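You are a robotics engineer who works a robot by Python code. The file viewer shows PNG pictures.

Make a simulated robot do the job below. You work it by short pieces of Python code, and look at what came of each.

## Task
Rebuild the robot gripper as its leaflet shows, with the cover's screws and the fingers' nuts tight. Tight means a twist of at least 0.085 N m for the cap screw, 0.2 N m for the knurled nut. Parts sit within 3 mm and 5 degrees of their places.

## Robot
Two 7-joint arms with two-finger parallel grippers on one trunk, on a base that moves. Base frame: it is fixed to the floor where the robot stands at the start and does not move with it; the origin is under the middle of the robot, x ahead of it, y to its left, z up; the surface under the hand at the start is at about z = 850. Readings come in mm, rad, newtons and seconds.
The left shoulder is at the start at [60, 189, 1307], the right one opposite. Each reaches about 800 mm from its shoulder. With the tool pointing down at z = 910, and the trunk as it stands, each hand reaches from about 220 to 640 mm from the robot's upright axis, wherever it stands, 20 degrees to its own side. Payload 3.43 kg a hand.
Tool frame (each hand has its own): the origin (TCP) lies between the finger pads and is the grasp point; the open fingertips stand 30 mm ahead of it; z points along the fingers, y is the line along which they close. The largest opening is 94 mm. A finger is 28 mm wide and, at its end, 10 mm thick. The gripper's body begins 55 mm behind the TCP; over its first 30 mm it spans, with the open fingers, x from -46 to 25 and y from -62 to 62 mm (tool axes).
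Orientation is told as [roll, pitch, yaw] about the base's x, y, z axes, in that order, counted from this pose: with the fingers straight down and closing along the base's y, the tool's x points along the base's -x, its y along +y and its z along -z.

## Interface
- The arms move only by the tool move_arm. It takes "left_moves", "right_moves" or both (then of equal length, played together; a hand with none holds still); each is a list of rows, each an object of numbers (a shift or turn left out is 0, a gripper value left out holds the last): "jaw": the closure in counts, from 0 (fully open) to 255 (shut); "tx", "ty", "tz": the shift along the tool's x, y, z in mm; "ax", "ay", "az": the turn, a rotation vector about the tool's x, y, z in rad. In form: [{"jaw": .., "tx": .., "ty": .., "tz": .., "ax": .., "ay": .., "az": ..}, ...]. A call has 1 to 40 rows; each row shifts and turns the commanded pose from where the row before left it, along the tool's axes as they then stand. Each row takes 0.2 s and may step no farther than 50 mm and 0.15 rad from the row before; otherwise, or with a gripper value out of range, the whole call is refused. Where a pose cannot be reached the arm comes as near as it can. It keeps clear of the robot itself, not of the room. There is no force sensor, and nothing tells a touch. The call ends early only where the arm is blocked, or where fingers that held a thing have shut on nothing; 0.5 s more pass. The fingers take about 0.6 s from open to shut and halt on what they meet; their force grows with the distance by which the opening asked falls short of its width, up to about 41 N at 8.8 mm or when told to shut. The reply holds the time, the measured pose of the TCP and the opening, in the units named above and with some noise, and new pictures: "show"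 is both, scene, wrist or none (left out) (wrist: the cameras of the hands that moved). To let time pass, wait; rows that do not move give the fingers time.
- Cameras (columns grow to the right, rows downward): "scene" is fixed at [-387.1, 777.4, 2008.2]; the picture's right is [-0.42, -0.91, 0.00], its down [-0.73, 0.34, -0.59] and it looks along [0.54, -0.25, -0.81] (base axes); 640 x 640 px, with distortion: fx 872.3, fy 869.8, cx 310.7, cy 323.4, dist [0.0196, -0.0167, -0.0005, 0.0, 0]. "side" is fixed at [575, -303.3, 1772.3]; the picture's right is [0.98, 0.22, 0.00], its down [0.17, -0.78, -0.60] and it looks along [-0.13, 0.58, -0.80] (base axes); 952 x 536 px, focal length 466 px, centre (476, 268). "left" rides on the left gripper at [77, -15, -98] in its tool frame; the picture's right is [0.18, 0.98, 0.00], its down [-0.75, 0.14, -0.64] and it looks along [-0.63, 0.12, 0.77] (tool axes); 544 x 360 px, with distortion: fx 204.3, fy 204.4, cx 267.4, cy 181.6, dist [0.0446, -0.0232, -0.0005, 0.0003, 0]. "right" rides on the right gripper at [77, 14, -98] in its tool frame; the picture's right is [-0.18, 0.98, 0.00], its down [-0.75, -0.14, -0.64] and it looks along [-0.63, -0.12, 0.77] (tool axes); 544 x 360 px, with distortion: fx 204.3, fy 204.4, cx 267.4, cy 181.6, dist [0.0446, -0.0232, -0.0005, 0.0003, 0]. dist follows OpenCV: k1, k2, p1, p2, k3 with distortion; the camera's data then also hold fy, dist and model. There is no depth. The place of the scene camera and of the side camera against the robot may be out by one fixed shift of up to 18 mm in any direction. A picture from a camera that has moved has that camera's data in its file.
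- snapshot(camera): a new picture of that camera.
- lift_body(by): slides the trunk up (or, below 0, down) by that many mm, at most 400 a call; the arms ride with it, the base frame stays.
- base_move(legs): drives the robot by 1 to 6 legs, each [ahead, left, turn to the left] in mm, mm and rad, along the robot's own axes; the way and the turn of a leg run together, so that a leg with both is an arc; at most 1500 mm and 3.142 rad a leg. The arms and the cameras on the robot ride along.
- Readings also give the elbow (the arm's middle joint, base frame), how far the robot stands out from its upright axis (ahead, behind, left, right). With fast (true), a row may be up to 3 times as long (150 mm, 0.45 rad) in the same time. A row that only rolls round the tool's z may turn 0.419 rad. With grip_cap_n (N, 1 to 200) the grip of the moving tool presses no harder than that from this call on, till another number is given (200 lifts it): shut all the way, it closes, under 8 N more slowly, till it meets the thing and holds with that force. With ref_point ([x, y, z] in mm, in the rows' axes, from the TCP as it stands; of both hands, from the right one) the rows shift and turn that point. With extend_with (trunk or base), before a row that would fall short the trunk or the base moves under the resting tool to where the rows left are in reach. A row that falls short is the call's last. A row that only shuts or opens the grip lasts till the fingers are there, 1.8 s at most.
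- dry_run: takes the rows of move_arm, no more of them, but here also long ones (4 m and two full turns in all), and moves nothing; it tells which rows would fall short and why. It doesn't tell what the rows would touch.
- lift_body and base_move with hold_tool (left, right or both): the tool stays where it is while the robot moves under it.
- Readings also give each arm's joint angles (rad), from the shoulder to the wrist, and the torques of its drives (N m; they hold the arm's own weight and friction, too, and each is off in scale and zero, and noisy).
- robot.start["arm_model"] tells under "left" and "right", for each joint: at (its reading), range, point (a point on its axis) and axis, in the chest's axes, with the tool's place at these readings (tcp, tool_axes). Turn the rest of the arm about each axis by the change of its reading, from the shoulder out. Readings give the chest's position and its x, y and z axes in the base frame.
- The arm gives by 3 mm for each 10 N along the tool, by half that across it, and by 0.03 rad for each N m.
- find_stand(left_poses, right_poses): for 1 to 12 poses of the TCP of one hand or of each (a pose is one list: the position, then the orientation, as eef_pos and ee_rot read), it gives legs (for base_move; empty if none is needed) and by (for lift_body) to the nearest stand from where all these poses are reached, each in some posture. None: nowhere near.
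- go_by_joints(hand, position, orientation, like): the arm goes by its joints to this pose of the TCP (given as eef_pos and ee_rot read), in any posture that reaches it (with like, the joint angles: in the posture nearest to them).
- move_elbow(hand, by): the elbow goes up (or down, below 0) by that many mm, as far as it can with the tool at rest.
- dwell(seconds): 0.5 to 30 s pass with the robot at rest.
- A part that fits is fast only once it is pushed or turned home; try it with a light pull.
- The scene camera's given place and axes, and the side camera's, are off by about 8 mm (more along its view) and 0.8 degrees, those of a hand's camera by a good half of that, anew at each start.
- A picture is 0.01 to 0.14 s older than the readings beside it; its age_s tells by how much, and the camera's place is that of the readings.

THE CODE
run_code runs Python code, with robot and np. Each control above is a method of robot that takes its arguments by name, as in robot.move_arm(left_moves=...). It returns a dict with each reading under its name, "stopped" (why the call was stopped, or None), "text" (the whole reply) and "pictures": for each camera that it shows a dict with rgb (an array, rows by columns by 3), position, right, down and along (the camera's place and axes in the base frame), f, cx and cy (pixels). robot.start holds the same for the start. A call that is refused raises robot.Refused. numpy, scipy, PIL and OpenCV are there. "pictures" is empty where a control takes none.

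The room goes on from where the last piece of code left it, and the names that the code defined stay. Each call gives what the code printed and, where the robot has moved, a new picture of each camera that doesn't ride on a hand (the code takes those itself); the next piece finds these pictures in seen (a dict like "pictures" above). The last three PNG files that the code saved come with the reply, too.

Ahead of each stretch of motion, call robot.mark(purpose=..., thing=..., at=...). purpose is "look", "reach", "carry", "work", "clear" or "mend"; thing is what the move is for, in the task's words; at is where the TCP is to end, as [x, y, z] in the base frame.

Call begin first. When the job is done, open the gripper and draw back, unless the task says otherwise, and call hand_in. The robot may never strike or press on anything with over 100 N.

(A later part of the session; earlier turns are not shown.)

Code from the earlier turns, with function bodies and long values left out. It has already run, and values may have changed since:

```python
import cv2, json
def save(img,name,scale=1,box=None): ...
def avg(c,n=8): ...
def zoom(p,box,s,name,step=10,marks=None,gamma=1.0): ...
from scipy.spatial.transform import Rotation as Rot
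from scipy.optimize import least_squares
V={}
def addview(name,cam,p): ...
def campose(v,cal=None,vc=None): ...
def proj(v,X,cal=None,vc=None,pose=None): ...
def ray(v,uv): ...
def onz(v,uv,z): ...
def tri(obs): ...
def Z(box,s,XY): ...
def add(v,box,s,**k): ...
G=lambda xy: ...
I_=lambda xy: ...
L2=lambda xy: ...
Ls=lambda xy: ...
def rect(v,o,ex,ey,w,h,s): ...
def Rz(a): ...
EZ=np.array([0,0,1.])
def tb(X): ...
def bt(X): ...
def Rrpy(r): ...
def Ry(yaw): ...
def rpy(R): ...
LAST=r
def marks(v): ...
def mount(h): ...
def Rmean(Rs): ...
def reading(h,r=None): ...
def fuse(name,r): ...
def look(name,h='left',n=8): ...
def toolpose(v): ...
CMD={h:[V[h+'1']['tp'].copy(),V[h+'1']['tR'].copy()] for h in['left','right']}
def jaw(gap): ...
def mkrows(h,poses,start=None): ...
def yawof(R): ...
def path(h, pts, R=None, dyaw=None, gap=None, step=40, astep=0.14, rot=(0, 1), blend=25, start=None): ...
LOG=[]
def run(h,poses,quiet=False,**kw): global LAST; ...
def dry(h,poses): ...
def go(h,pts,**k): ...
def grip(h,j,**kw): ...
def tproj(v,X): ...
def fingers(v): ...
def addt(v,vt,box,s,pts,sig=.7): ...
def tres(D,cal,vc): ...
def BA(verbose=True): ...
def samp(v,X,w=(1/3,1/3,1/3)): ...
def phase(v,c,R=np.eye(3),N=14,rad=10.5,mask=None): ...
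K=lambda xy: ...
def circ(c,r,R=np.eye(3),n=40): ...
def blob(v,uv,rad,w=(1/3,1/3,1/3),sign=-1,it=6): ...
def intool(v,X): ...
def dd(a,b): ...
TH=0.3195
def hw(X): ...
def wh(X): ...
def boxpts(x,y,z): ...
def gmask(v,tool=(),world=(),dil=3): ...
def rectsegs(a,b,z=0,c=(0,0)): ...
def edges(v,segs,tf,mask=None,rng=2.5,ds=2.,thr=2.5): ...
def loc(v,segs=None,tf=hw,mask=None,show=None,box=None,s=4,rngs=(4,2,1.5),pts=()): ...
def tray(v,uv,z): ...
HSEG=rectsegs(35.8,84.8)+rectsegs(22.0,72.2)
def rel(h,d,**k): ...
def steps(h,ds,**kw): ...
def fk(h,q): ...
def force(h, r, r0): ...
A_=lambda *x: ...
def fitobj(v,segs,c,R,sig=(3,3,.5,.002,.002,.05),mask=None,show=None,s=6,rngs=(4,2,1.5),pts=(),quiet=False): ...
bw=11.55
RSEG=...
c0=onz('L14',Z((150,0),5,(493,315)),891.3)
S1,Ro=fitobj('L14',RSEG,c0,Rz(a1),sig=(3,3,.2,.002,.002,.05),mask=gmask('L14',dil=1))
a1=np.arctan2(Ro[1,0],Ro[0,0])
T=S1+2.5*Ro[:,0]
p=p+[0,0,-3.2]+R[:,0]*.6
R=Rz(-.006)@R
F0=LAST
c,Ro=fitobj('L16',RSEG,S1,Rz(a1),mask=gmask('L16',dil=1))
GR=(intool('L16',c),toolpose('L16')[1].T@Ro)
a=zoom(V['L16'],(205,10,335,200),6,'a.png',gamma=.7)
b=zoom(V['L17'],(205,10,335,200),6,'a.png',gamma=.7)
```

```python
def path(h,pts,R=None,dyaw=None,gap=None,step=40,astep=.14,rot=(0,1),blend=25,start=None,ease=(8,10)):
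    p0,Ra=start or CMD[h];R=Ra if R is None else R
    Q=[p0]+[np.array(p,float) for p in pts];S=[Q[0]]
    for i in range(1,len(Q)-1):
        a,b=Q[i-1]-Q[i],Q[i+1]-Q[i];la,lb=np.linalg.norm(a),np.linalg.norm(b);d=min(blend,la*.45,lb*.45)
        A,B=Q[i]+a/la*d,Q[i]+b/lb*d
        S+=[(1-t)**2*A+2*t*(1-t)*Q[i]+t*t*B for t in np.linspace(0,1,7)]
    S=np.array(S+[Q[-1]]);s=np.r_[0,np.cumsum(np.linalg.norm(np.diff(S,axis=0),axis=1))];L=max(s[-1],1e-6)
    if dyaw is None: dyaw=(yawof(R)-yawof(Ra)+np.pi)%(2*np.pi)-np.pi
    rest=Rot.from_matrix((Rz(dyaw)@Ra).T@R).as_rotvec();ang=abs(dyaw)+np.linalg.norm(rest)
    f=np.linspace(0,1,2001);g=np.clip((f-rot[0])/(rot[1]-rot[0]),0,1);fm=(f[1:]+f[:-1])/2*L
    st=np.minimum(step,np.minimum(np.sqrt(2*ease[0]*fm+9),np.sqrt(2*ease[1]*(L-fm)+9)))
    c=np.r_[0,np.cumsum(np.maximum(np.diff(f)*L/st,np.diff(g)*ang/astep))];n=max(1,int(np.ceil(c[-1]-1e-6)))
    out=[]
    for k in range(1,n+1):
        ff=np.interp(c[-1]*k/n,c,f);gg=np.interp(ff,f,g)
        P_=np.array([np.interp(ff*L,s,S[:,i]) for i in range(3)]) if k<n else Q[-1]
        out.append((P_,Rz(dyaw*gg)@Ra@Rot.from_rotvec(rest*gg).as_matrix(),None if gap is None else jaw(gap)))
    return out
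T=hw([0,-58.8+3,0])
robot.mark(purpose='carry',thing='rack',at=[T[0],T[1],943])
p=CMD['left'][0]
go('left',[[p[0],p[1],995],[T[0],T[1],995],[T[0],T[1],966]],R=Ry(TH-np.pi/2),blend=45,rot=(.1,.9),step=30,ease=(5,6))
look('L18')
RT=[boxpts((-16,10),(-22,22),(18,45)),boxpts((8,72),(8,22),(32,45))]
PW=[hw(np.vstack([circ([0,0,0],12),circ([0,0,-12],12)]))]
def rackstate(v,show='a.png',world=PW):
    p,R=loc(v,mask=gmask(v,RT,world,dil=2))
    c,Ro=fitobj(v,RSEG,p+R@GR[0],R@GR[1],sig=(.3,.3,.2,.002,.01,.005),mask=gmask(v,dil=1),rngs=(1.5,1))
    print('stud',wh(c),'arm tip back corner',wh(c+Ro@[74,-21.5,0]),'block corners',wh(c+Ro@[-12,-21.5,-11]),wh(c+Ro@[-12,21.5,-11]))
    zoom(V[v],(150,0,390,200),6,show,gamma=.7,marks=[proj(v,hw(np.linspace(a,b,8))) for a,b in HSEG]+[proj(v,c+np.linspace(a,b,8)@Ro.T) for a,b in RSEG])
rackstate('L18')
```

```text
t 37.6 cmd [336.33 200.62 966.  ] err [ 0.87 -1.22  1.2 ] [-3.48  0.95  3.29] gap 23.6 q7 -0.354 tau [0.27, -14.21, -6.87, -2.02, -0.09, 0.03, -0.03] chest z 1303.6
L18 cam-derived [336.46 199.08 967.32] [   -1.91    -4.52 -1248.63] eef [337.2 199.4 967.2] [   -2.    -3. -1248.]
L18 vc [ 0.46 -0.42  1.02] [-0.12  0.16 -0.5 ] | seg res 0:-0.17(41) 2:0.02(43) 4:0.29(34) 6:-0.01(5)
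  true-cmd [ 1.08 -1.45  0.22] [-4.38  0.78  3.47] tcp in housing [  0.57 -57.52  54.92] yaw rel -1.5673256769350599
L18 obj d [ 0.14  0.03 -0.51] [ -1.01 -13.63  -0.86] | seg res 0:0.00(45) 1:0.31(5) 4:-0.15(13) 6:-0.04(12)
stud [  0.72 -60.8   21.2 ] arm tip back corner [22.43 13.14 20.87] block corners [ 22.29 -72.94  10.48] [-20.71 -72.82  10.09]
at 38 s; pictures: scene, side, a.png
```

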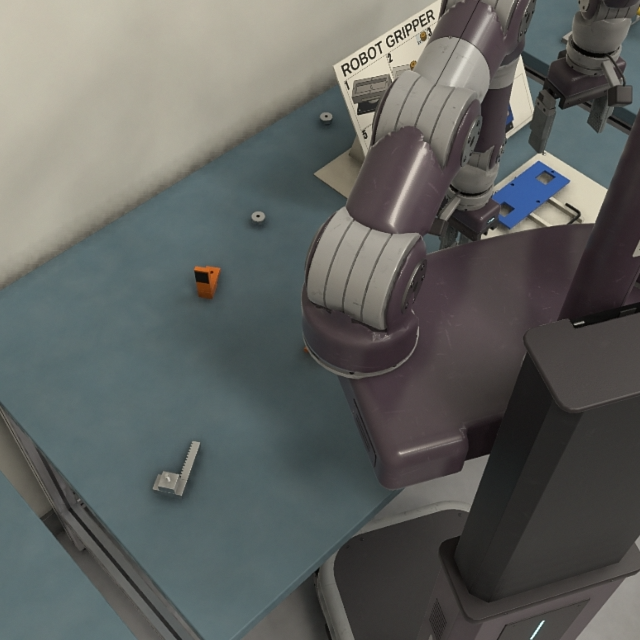

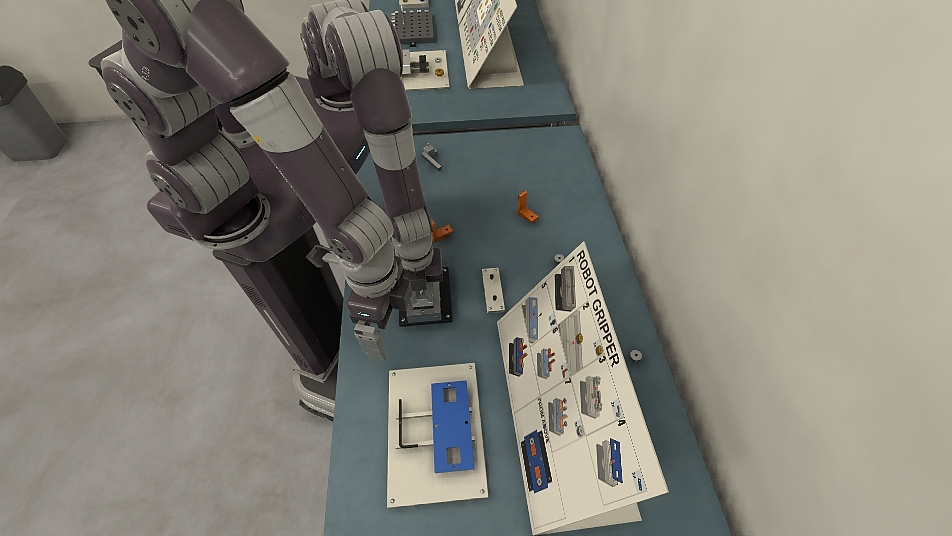

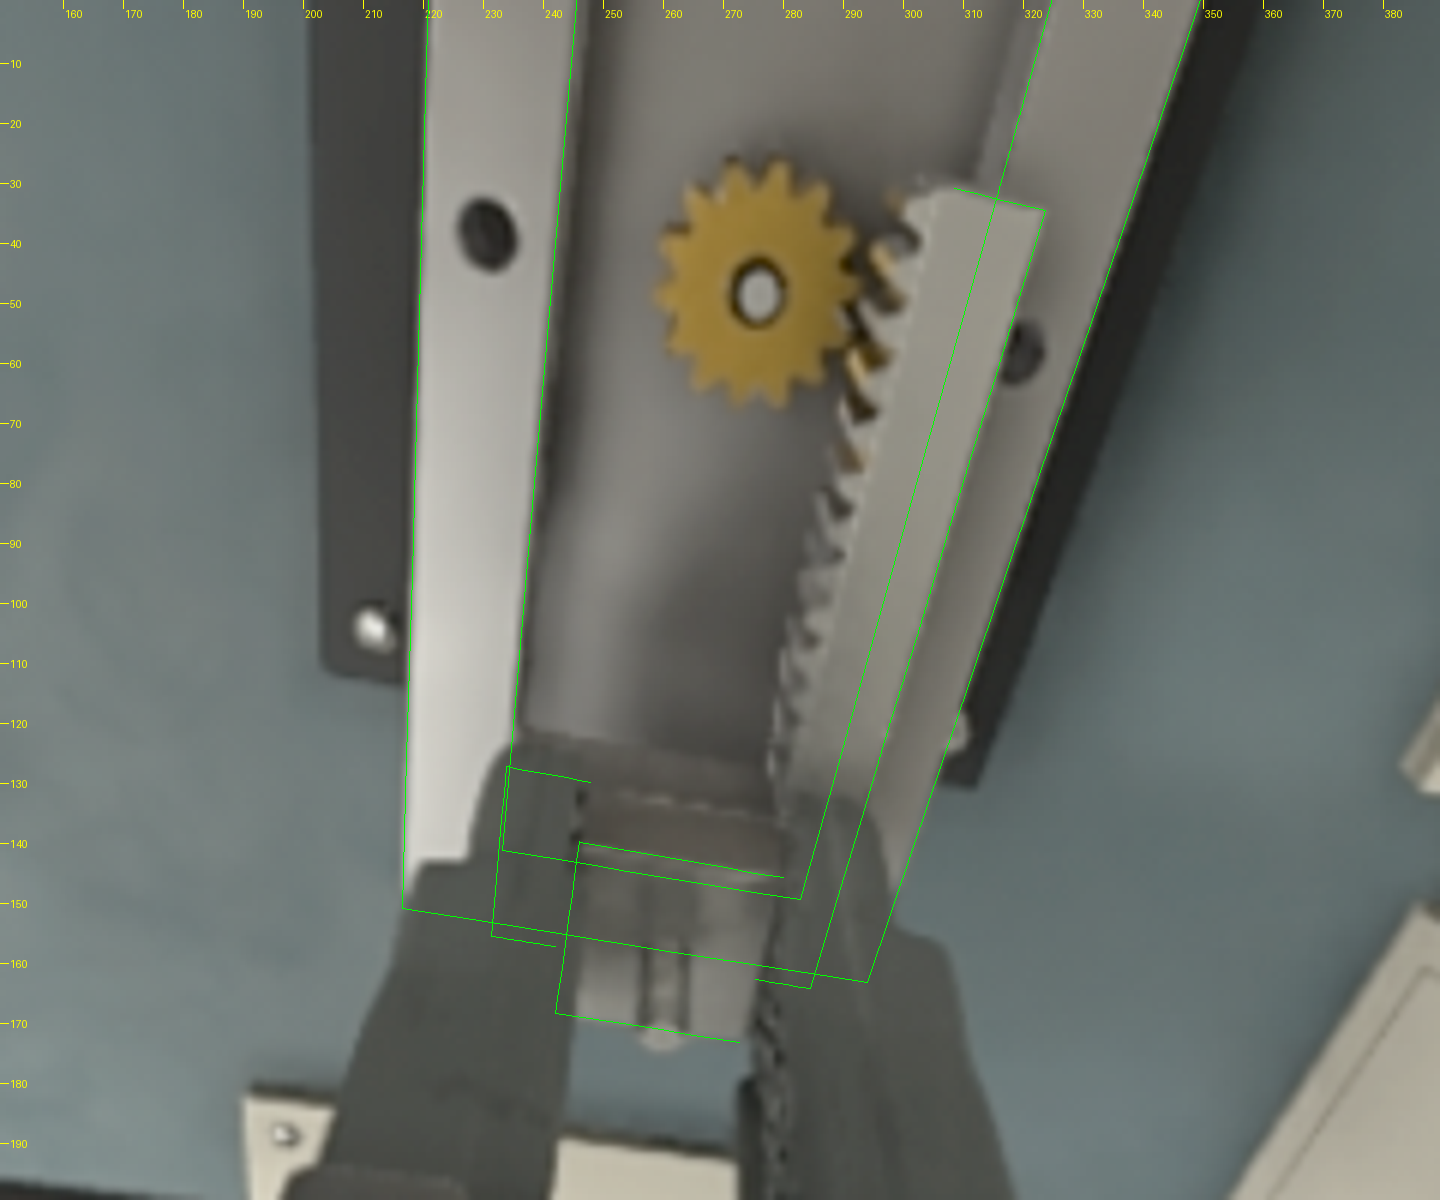

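```python
def circfit(v,c,r,R=np.eye(3),mask=None,rng=2.5,w=None,arc=None):
    # fit a level circle's edge; returns the image point of its centre, the centre and the radius
    I=V[v]['rgb'].astype(np.float32);c=np.array(c,float)
    for it,rg in enumerate((rng,min(rng,1.6),1.1)):
        t=np.arange(-rg-.75,rg+.76,.125);E=[]
        for a in (np.linspace(0,2*np.pi,36,endpoint=False) if arc is None else np.linspace(arc[0],arc[1],30)):
            e=R@[np.cos(a),np.sin(a),0];uv=proj(v,c+r*e);n=proj(v,c+(r+.3)*e)-uv;n/=np.linalg.norm(n)
            if mask is not None and mask[int(np.clip(round(uv[1]),0,mask.shape[0]-1)),int(np.clip(round(uv[0]),0,mask.shape[1]-1))]: continue
            Q=(uv+t[None,:,None]*n).astype(np.float32);pr=cv2.remap(I,Q[...,0],Q[...,1],cv2.INTER_CUBIC)[0]
            df=pr[12:]-pr[:-12];g=np.linalg.norm(df,axis=1) if w is None else df@np.array(w,float);tt=t[6:-6];i=np.argmax(g)
            if g[i]<3: continue
            ww=np.clip(g-.8*g[i],0,None)*(abs(tt-tt[i])<1);o,d=ray(v,uv+n*(ww*tt).sum()/ww.sum())
            E.append(((o+d*((c-o)@R[:,2])/(d@R[:,2])-c)@R)[:2])
        E=np.array(E);r0=r
        s=least_squares(lambda x:np.r_[np.linalg.norm(E-x[:2],axis=1)-x[2],(x[2]-r0)*.3],[0,0,r],loss='soft_l1',f_scale=.15).x
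        c=c+R@[s[0],s[1],0];r=s[2]
    return proj(v,c),c,r
for v in['L6','L7','L8','L9']:
    print(v,[(wh(x[1]),round(x[2],2)) for x in[circfit(v,hw([s*29,0,0]),2.8,w=(1,1,1)) for s in(-1,1)]])
x=circfit('L9',hw([0,0,-1]),2.2,w=(-1,-1,-1));print(wh(x[1]),x[2])
for v,c0,aa in[('L10',np.array([402.94,671.95,861.4]),.9234),('L11',np.array([402.94,671.95,861.4]),.9234),('L15',S1*[1,1,0]+[0,0,861.4],a1),('L16',S1*[1,1,0]+[1.5,-.8,861.4],a1-.008)]:
    c,Ro=fitobj(v,RSEG,c0,Rz(aa),sig=(3,3,.02,.001,.001,.05),mask=gmask(v,dil=1));print('   ',intool(v,c),(toolpose(v)[1].T@Ro)[1,0]*1000)
GR=(intool('L16',c),toolpose('L16')[1].T@Ro)
def hpts(v,sides=(-1,)):
    o=[(hw([0,0,-1]),circfit(v,hw([0,0,-1]),2.2,w=(-1,-1,-1))[0])]
    return o+[(hw([s*29,0,0]),circfit(v,hw([s*29,0,0]),2.8,w=(1,1,1))[0]) for s in sides]
def rackstate(v,show='a.png',world=PW,sides=(-1,),segs=None):
    p,R=loc(v,segs=segs,mask=gmask(v,RT,world,dil=2),pts=hpts(v,sides))
    c,Ro=fitobj(v,RSEG,p+R@GR[0],R@GR[1],sig=(.3,.1,.02,.001,.001,.003),mask=gmask(v,dil=1),rngs=(1.5,1))
    print('stud',wh(c),'arm tip back corner',wh(c+Ro@[74,-21.5,0]),'block corners',wh(c+Ro@[-12,-21.5,-11]),wh(c+Ro@[-12,21.5,-11]))
    zoom(V[v],(190,0,360,200),6,show,gamma=.7,marks=[proj(v,hw(np.linspace(a,b,8))) for a,b in HSEG]+[proj(v,c+np.linspace(a,b,8)@Ro.T) for a,b in RSEG[:2]])
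rackstate('L18')
```

```text
L6 [(array([-28.91,  -0.05,   0.  ]), np.float64(3.07)), (array([29.11, -0.1 ,  0.  ]), np.float64(2.81))]
L7 [(array([-28.98,  -0.09,   0.  ]), np.float64(3.05)), (array([29.15, -0.04,  0.  ]), np.float64(2.98))]
L8 [(array([-28.97,  -0.09,   0.  ]), np.float64(3.12)), (array([29.04, -0.15,  0.  ]), np.float64(2.8))]
L9 [(array([-28.9 ,  -0.14,   0.  ]), np.float64(3.04)), (array([29.07, -0.02,  0.  ]), np.float64(2.79))]
[ 0.17  0.01 -1.  ] 1.7947844259318864
L10 obj d [-0.17 -0.02 -0.  ] [ 0.57  0.09 -0.87] | seg res 0:0.04(69) 1:-0.09(5) 2:0.37(6) 3:0.10(18) 4:0.33(17) 5:0.47(17) 6:0.37(17) 7:0.04(5) 8:0.22(4)
    [ 2.09  2.38 68.76] 3.0333291278449313
L11 obj d [ 0.34  0.37 -0.01] [-0.15  0.22  0.2 ] | seg res 0:0.05(48) 1:0.66(5) 2:0.24(2) 4:-0.13(17) 5:0.16(18) 6:0.45(13) 7:0.26(1) 8:0.24(1)
    [ 0.08 -0.59 33.21] 2.9469398574789345
L15 obj d [ 0.56  0.39 -0.  ] [ 0.11 -0.04 -3.12] | seg res 0:0.03(47) 1:0.08(5) 2:-0.12(3) 4:0.23(17) 5:0.03(18) 6:0.38(13) 7:0.29(1) 8:0.38(1)
    [-1.35 -0.37 34.88] 7.829107396064261
L16 obj d [ 0.57  0.59 -0.01] [-0.19  0.1  -4.3 ] | seg res 0:-0.03(45) 1:0.84(5) 4:-0.10(12) 6:0.55(10)
    [-2.69 -0.37 32.06] 8.937334462764314
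L18 vc [ 0.57 -0.85  0.65] [-0.06  0.08 -0.31] | seg res 0:-0.16(41) 2:0.04(42) 4:0.28(34) 6:0.02(6)
  true-cmd [ 0.9  -0.91  0.23] [-4.3   0.77  3.27] tcp in housing [  0.57 -56.94  54.93] yaw rel -1.567526667649533
L18 obj d [-0.03  0.63 -0.  ] [-0.21 -0.1   2.02] | seg res 0:-0.01(45) 4:-0.15(12) 6:0.13(11)
stud [  0.31 -59.15  22.88] arm tip back corner [22.08 14.77 22.61] block corners [ 21.73 -71.26  11.83] [-21.27 -71.1   11.98]
at 38 s; pictures: a.png
```

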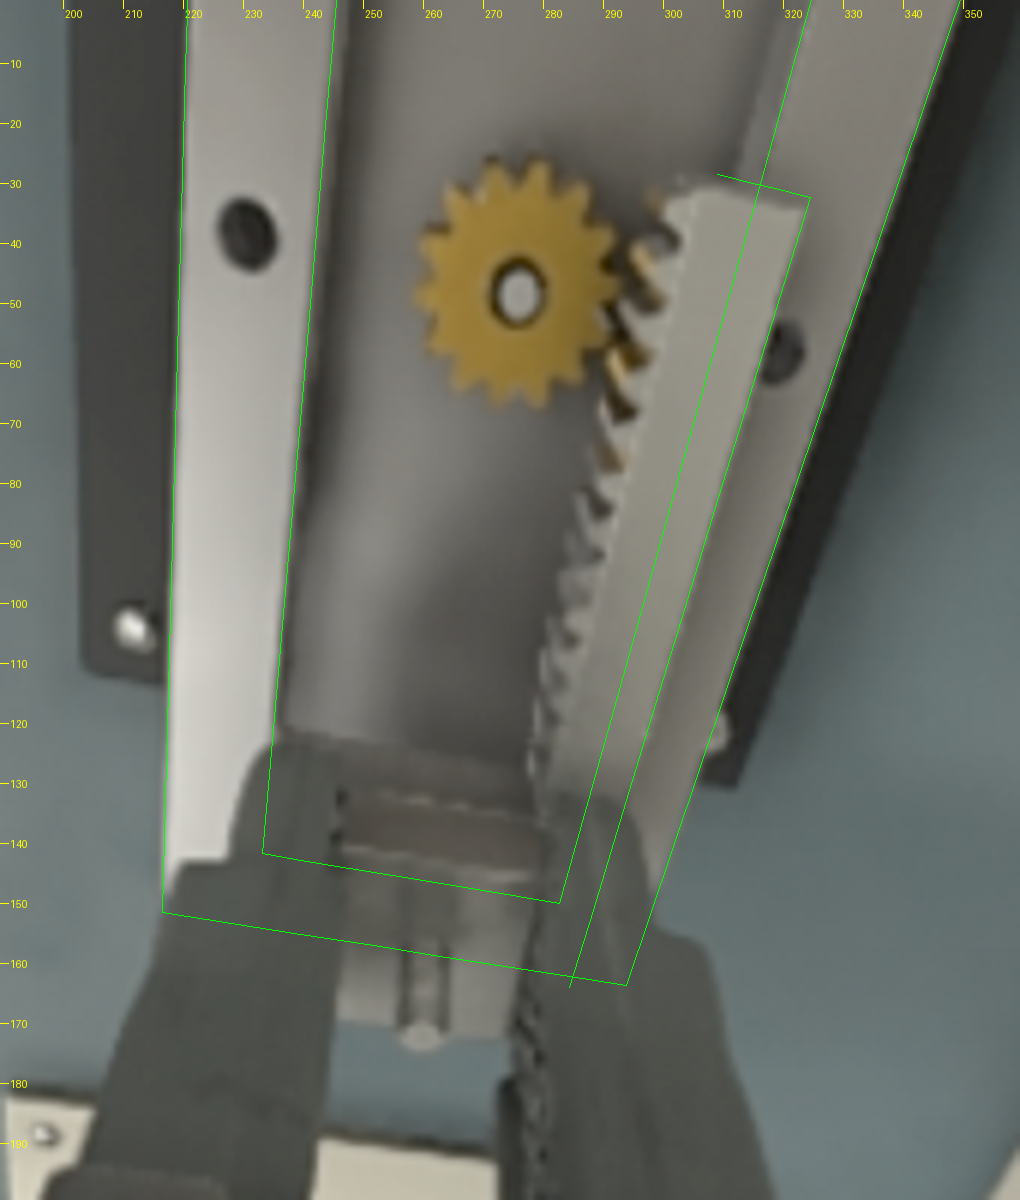

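```python
c,Ro=fitobj('L16',RSEG,S1*[1,1,0]+[1.5,-.8,860.6],Rz(a1-.008),sig=(3,3,.02,.001,.001,.05),mask=gmask('L16',dil=1));GR=(intool('L16',c),toolpose('L16')[1].T@Ro);print(GR)
def rackstate(v,show='a.png',world=PW,sides=(-1,),segs=None):
    p,R=loc(v,segs=segs,mask=gmask(v,RT,world,dil=2),pts=hpts(v,sides))
    c,Ro=p+R@GR[0],R@GR[1]
    print('stud',wh(c),'arm tip back corner',wh(c+Ro@[74,-21.5,0]),'block corners',wh(c+Ro@[-12,-21.5,-11]),wh(c+Ro@[-12,21.5,-11]))
    zoom(V[v],(190,0,370,200),6,show,gamma=.7,marks=[proj(v,hw(np.linspace(a,b,8))) for a,b in HSEG[:4]]+[proj(v,c+np.linspace(a,b,8)@Ro.T) for a,b in RSEG[1:2]])
steps('left',[[-.5,.9,-4.5,.002],[0,0,-4.5]]);F0=LAST
look('L19');rackstate('L19')
```

```text
L16 obj d [ 0.61  0.14 -0.  ] [-0.02  0.01 -2.11] | seg res 0:-0.02(45) 1:0.21(5) 4:-0.01(13) 6:0.28(10)
(array([-3.02, -0.08, 32.86]), array([[ 1.  ,  0.01, -0.  ],
       [ 0.01, -1.  ,  0.  ],
       [-0.  , -0.  , -1.  ]]))
t 38.3 cmd [335.57 201.32 957.  ] err [3.03 0.18 2.1 ] [-3.48  0.95  1.29] gap 23.6 q7 -0.356 tau [-0.47, -15.15, -7.17, -1.29, 0.14, -0.11, -0.03] chest z 1303.6
L19 cam-derived [337.82 199.47 959.09] [   -2.42    -4.14 -1246.9 ] eef [338.6 201.5 959.1] [   -2.    -3. -1248.]
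L19 vc [-0.44 -1.76  1.13] [ 0.2  -0.86 -0.13] | seg res 0:-0.16(38) 2:0.04(44) 4:0.33(32) 6:0.14(5)
  true-cmd [ 1.85 -0.55  0.08] [-4.27  1.7   1.39] tcp in housing [  1.08 -56.    45.78] yaw rel -1.5674017104307878
stud [  0.92 -59.14  12.94] arm tip back corner [22.67 14.79 12.7 ] block corners [ 22.33 -71.23   1.86] [-20.67 -71.09   2.05]
at 38 s; pictures: scene, side, a.png
```

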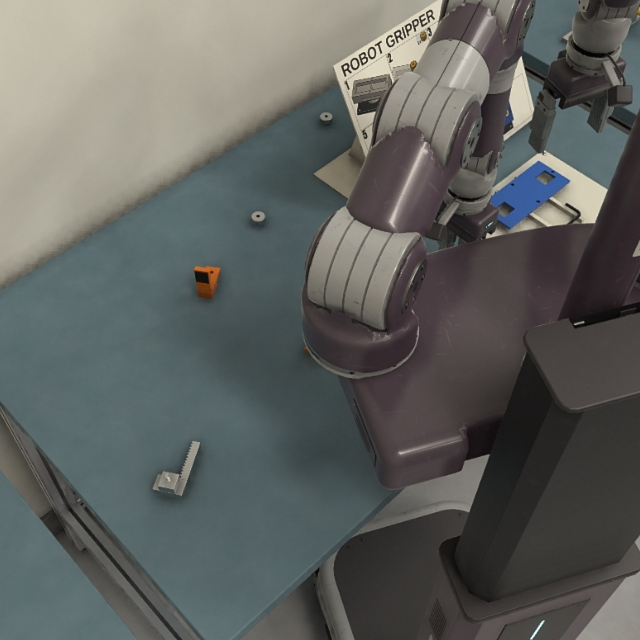

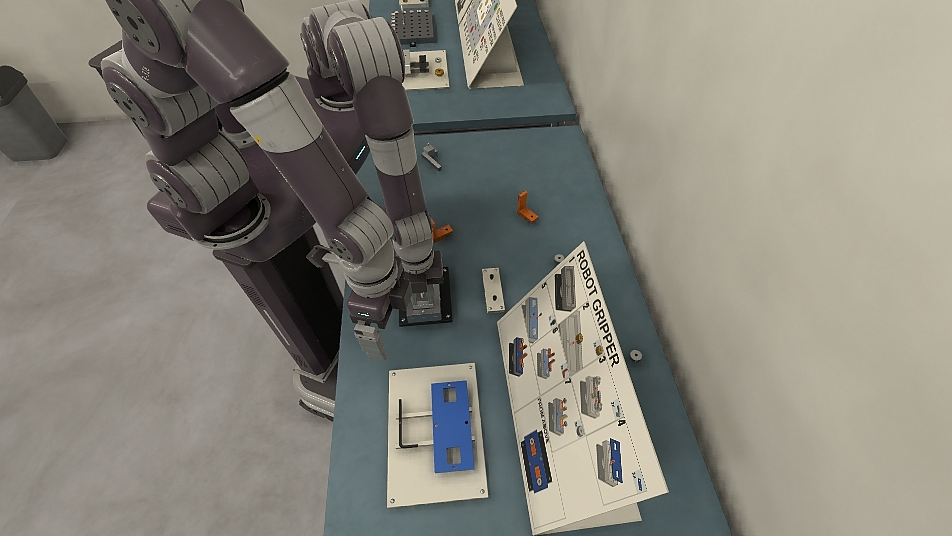

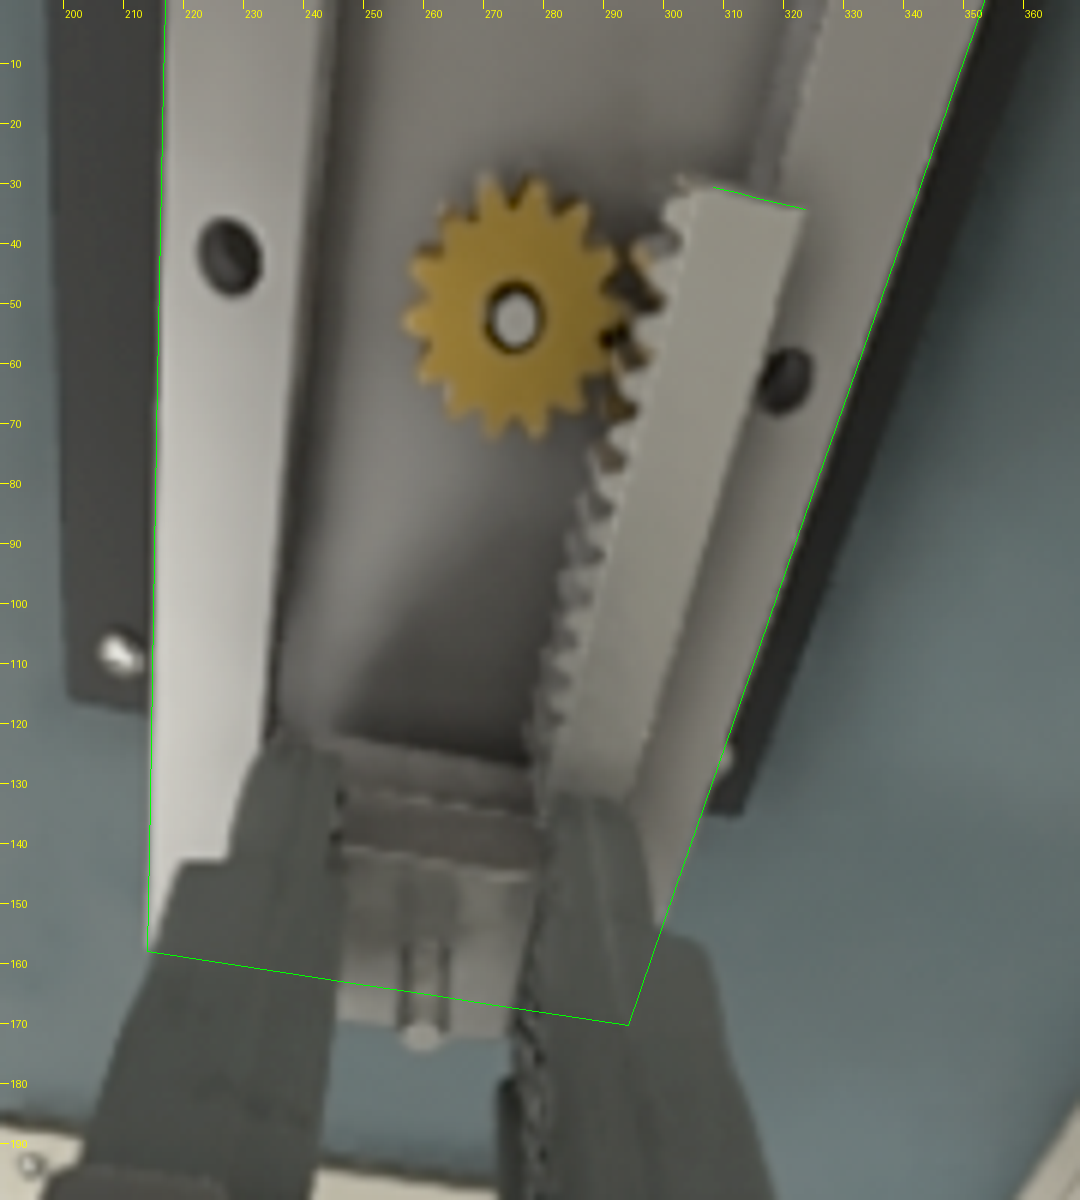

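```python
steps('left',[[-1.0,0,-1,.003]]);print(force('left',LAST,F0))
look('L20');rackstate('L20')
```

```text
t 38.8 cmd [334.62 201.01 956.  ] err [2.08 0.19 0.9 ] [ 1.91 -2.52  8.29] gap 23.6 q7 -0.298 tau [-0.32, -14.84, -6.96, -1.86, -0.01, -0.08, -0.04] chest z 1303.6
[-0.84  0.22  1.25]
L20 cam-derived [336.42 198.88 956.7 ] [    5.09     2.24 -1239.55] eef [336.7 201.2 956.9] [    3.     1. -1238.]
L20 vc [-0.03 -1.19  0.54] [ 0.3  -0.7  -0.02] | seg res 0:-0.17(39) 2:0.04(45) 4:0.29(32) 6:-0.01(6)
  true-cmd [ 1.54 -0.5  -0.4 ] [ 2.83 -2.68  7.09] tcp in housing [ -0.19 -55.86  44.3 ] yaw rel -1.5587078841610449
stud [ -0.12 -58.82  11.44] arm tip back corner [20.98 15.29 11.74] block corners [ 21.46 -70.67   0.44] [-21.54 -70.9    0.35]
at 39 s; pictures: scene, side, a.png
```

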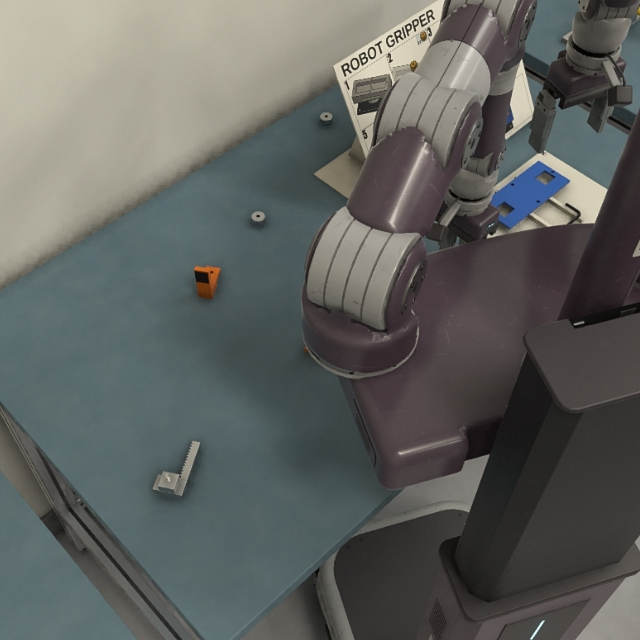

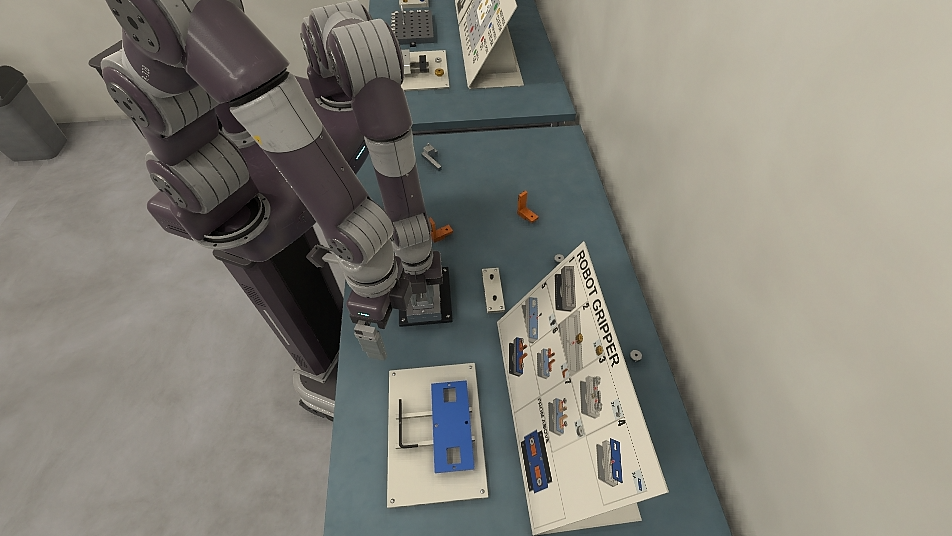

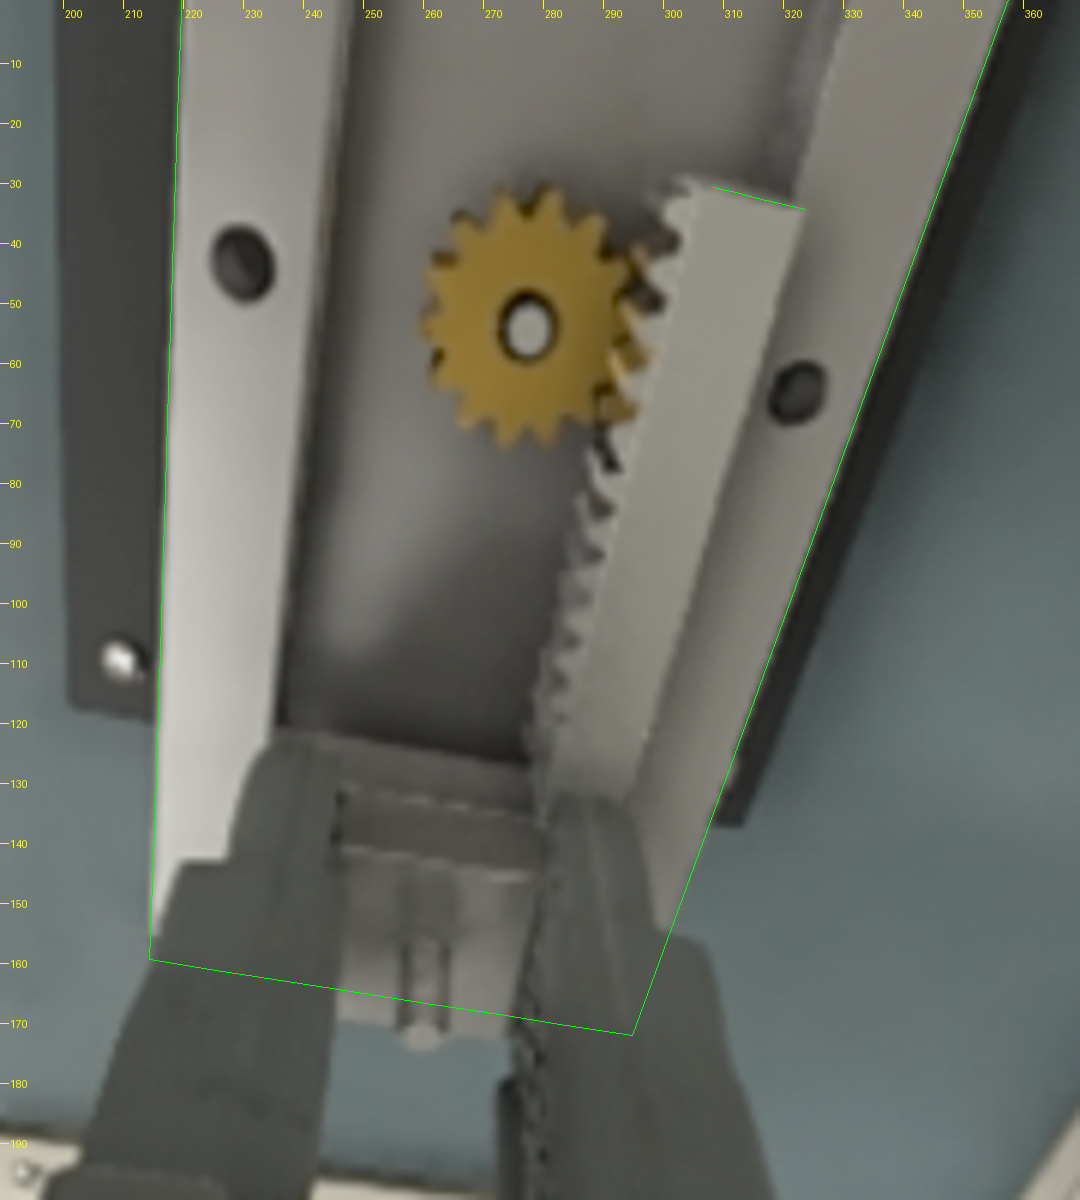

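```python
steps('left',[[.05,0,-2,-.002],[0,0,-2]]);print(force('left',LAST,F0))
look('L21');rackstate('L21')
```

```text
t 39.7 cmd [334.67 201.02 952.  ] err [2.53 0.18 1.3 ] [ 1.59 -1.57 10.3 ] gap 23.6 q7 -0.305 tau [0.27, -14.34, -6.93, -1.71, 0.03, -0.11, 0.04] chest z 1303.6
[-2.14 -0.15  2.16]
L21 cam-derived [336.25 198.21 953.21] [    1.66     1.43 -1239.21] eef [337.2 201.2 953.3] [    2.     1. -1238.]
L21 vc [ 0.24 -0.83  0.46] [ 0.2  -0.62  0.17] | seg res 0:-0.20(37) 2:0.05(44) 4:0.30(31) 6:0.05(5)
  true-cmd [ 2.02 -0.92  0.36] [ 1.74 -0.92  9.16] tcp in housing [  0.18 -56.41  41.06] yaw rel -1.5586379785549647
stud [  0.18 -59.39   8.2 ] arm tip back corner [21.28 14.73  8.42] block corners [ 21.74 -71.24  -2.84] [-21.25 -71.47  -2.83]
at 40 s; pictures: scene, side, a.png
```

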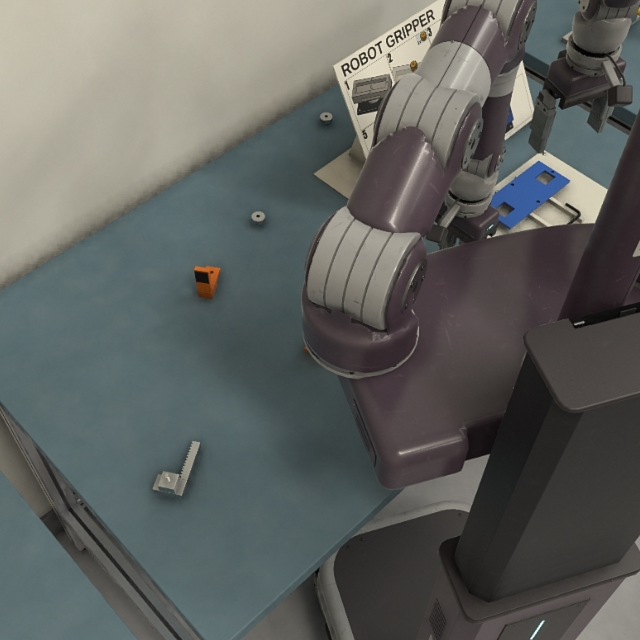

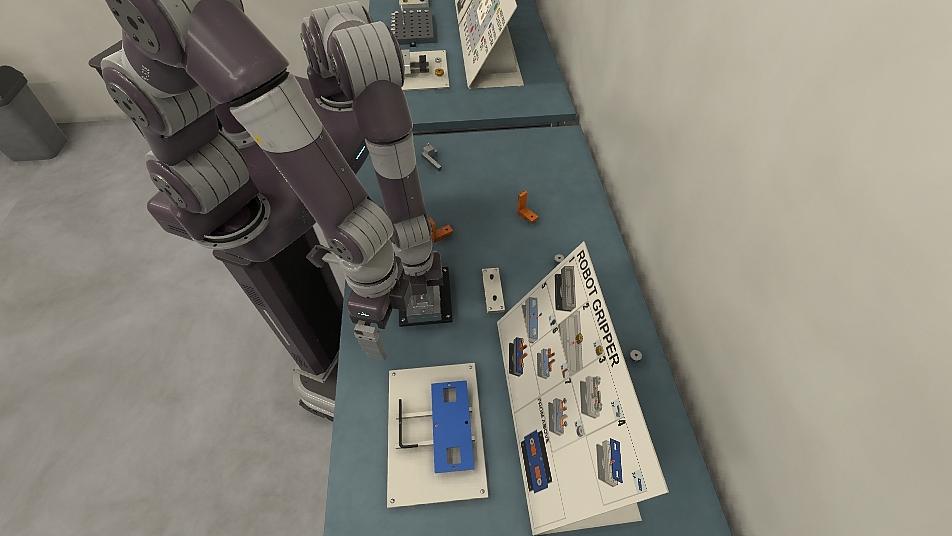

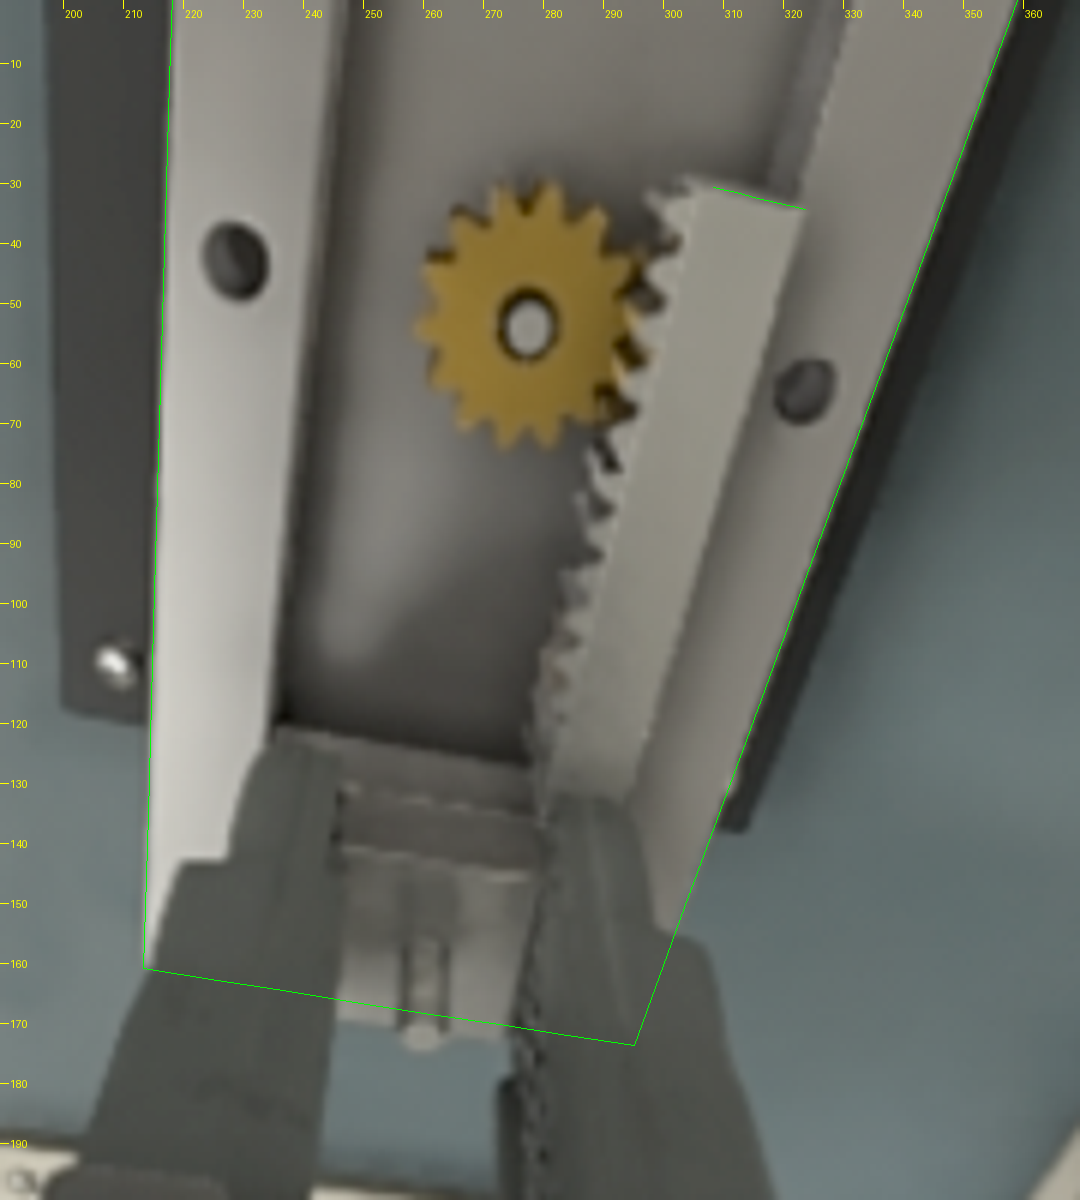

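```python
steps('left',[[0,0,-4],[0,0,-4],[0,0,-2.7]]);print(force('left',LAST,F0))
look('L22');rackstate('L22')
```

```text
t 40.4 cmd [334.67 201.02 941.3 ] err [1.03 0.38 3.  ] [ 0.02 -3.16  8.3 ] gap 23.6 q7 -0.304 tau [0.21, -12.5, -6.56, -1.6, 0.04, -0.17, 0.07] chest z 1303.7
[-2.16  0.33  6.12]
L22 cam-derived [336.75 199.13 944.3 ] [    1.69     1.61 -1239.23] eef [335.7 201.4 944.3] [    3.    -1. -1240.]
L22 vc [ 0.44 -0.67  0.7 ] [ 0.22 -0.74  0.14] | seg res 0:-0.25(35) 2:0.07(41) 4:0.41(29) 6:-0.04(5)
  true-cmd [ 1.82 -0.51  2.01] [ 1.  -1.6  8.1] tcp in housing [  0.12 -55.95  32.01] yaw rel -1.559694898139914
stud [  0.13 -58.96  -0.84] arm tip back corner [21.31 15.13 -0.68] block corners [ 21.69 -70.84 -11.86] [-21.31 -71.03 -11.88]
at 40 s; pictures: scene, side, a.png
```

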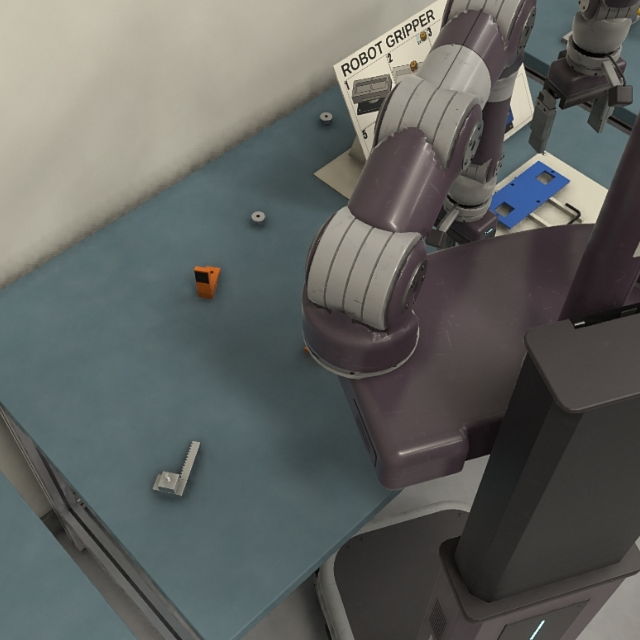

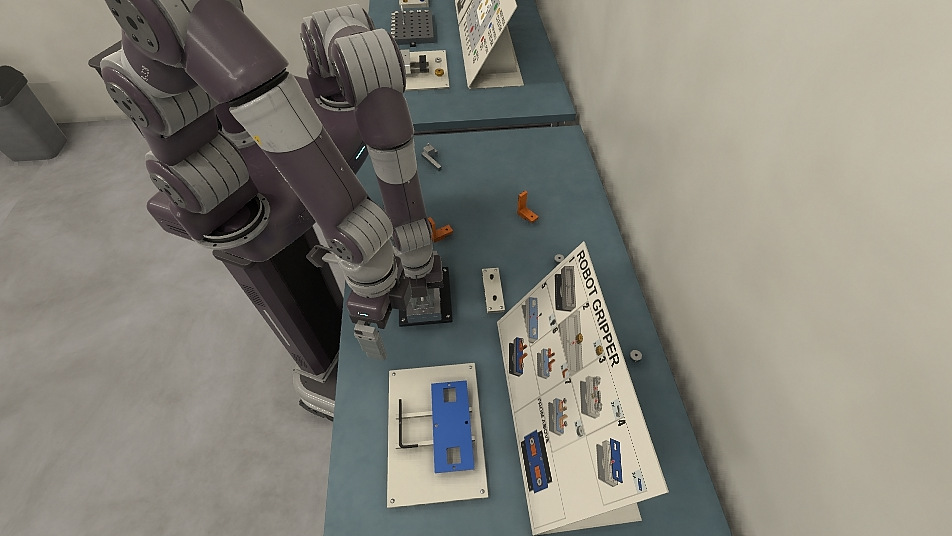

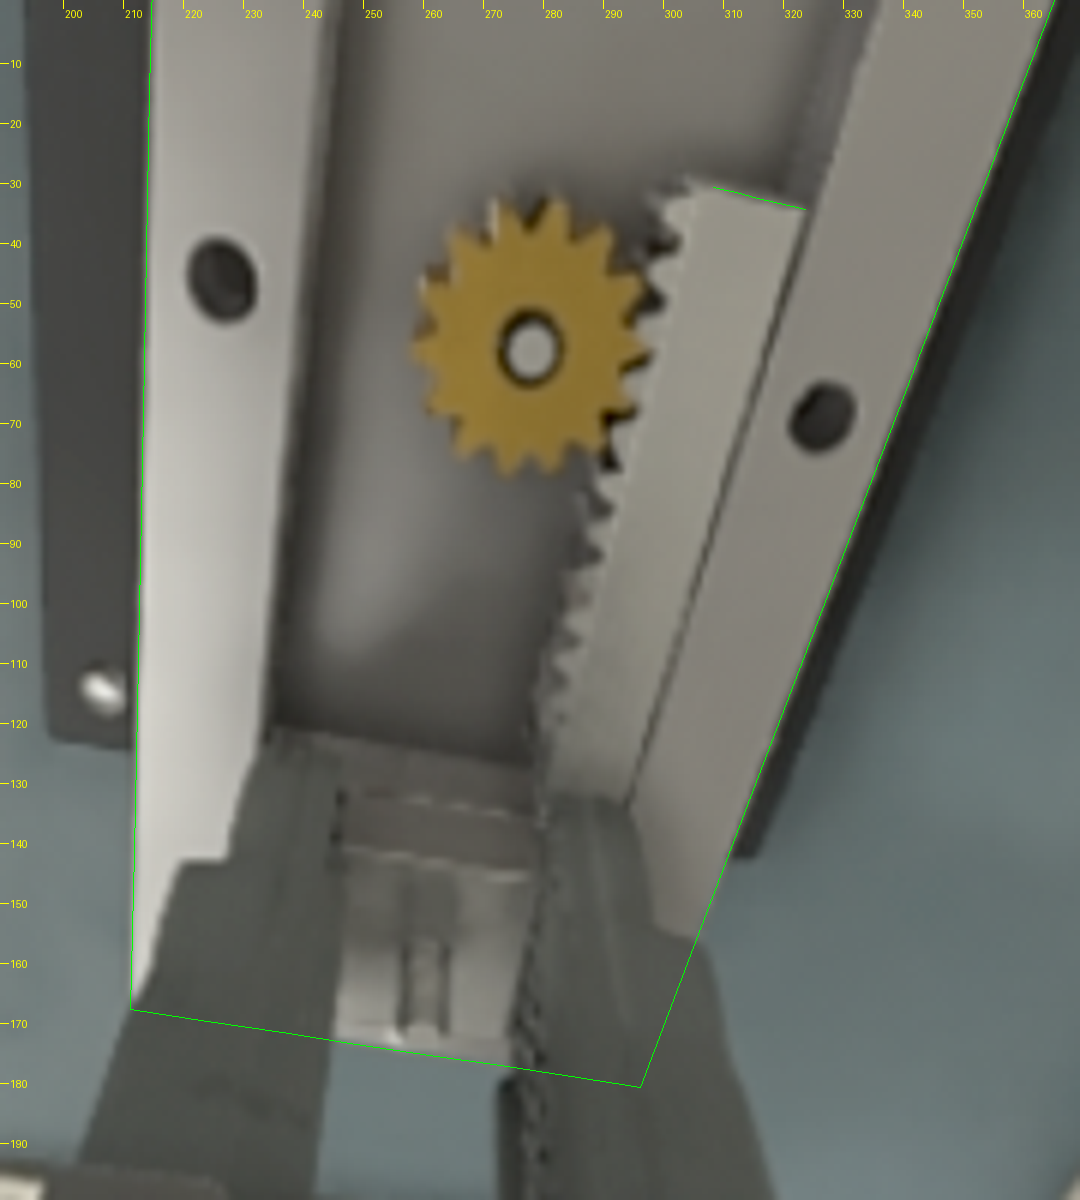

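```python
p,R=CMD['left']
robot.mark(purpose='clear',thing='rack',at=[p[0],p[1],1000])
run('left',[(p+[0,0,1.6],R,jaw(38)),(p+[0,0,1.6],R,jaw(38))])
bk=onz('scene0',K((585,997)),861.2);tp=onz('scene0',K((845,238)),861.2);d=(tp-bk)/np.linalg.norm(tp-bk);a2=np.arctan2(d[1],d[0]);S2=bk+12.5*d+21.7*np.cross(EZ,d);print(S2,a2)
T=S2+2.5*d
robot.mark(purpose='reach',thing='rack',at=[T[0],T[1],893.5])
ps=path('left',[[p[0],p[1],1010],[360,450,1000],[310,660,985],[T[0],T[1],970],[T[0],T[1],928]],R=Ry(a2),blend=40,rot=(.1,.9))
dry('left',ps);run('left',ps)
look('L23');look('R23','right')
RSEG2=[(A_(-12,-21.5,0),A_(74,-21.5,0)),(A_(74,-21.5,0),A_(74,-13,0)),(A_(12,14,0),A_(12,21.5,0)),(A_(12,21.5,0),A_(-12,21.5,0)),(A_(11.9,-bw,14.5),A_(11.9,bw,14.5)),(A_(12,bw,14.5),A_(-12,bw,14.5)),(A_(-11.9,bw,14.5),A_(-11.9,-bw,14.5)),(A_(-12,21.5,0),A_(-12,12,0)),(A_(-12,-12,0),A_(-12,-21.5,0))]
S2,Ro=fitobj('L23',RSEG2,S2*[1,1,0]+[0,0,860.9],Rz(a2),sig=(3,3,.1,.001,.001,.05),mask=gmask('L23',dil=1),show='a.png',s=8);a2=np.arctan2(Ro[1,0],Ro[0,0]);print(S2,a2,intool('L23',S2))
zoom(V['R23'],(340,0,544,100),7,'b.png',gamma=.7)
```

```text
t 40.9 cmd [334.67 201.02 942.9 ] err [ 2.63 -0.62  0.5 ] [-0.31 -2.22  8.3 ] gap 38.3 q7 -0.312 tau [-0.03, -12.98, -6.29, -1.05, -0.09, -0.04, 0.05] chest z 1303.6
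[189.14 738.09 861.2 ] -0.6598685486634561
every row is in reach
t 46.5 cmd [191.11 736.55 928.  ] err [ 0.89 -1.05 -0.4 ] [-5.43 -2.11  0.86] gap 38.3 q7 -1.871 tau [-0.75, -11.64, -4.81, 1.04, -0.02, -0.06, 0.03] chest z 1303.8
L23 cam-derived [191.26 733.43 926.92] [  -2.27   -5.8  -658.11] eef [192.  735.5 927.6] [  -3.   -5. -659.]
R23 cam-derived [ 349.77   33.6  1139.92] [0.31 1.03 4.84] eef [ 349.1   33.3 1139.6] [-2.  2.  5.]
L23 obj d [1.04 0.09 0.03] [-0.02 -0.18 -5.78] | seg res 0:-0.10(13) 2:0.01(4) 3:-0.19(12) 4:-0.09(17) 5:0.11(18) 6:-0.17(17) 7:0.21(5) 8:0.09(5)
[190.18 738.17 860.93] -0.6656469521728119 [ 3.77  2.22 66.31]
at 46 s; pictures: scene, side, a.png, b.png
```

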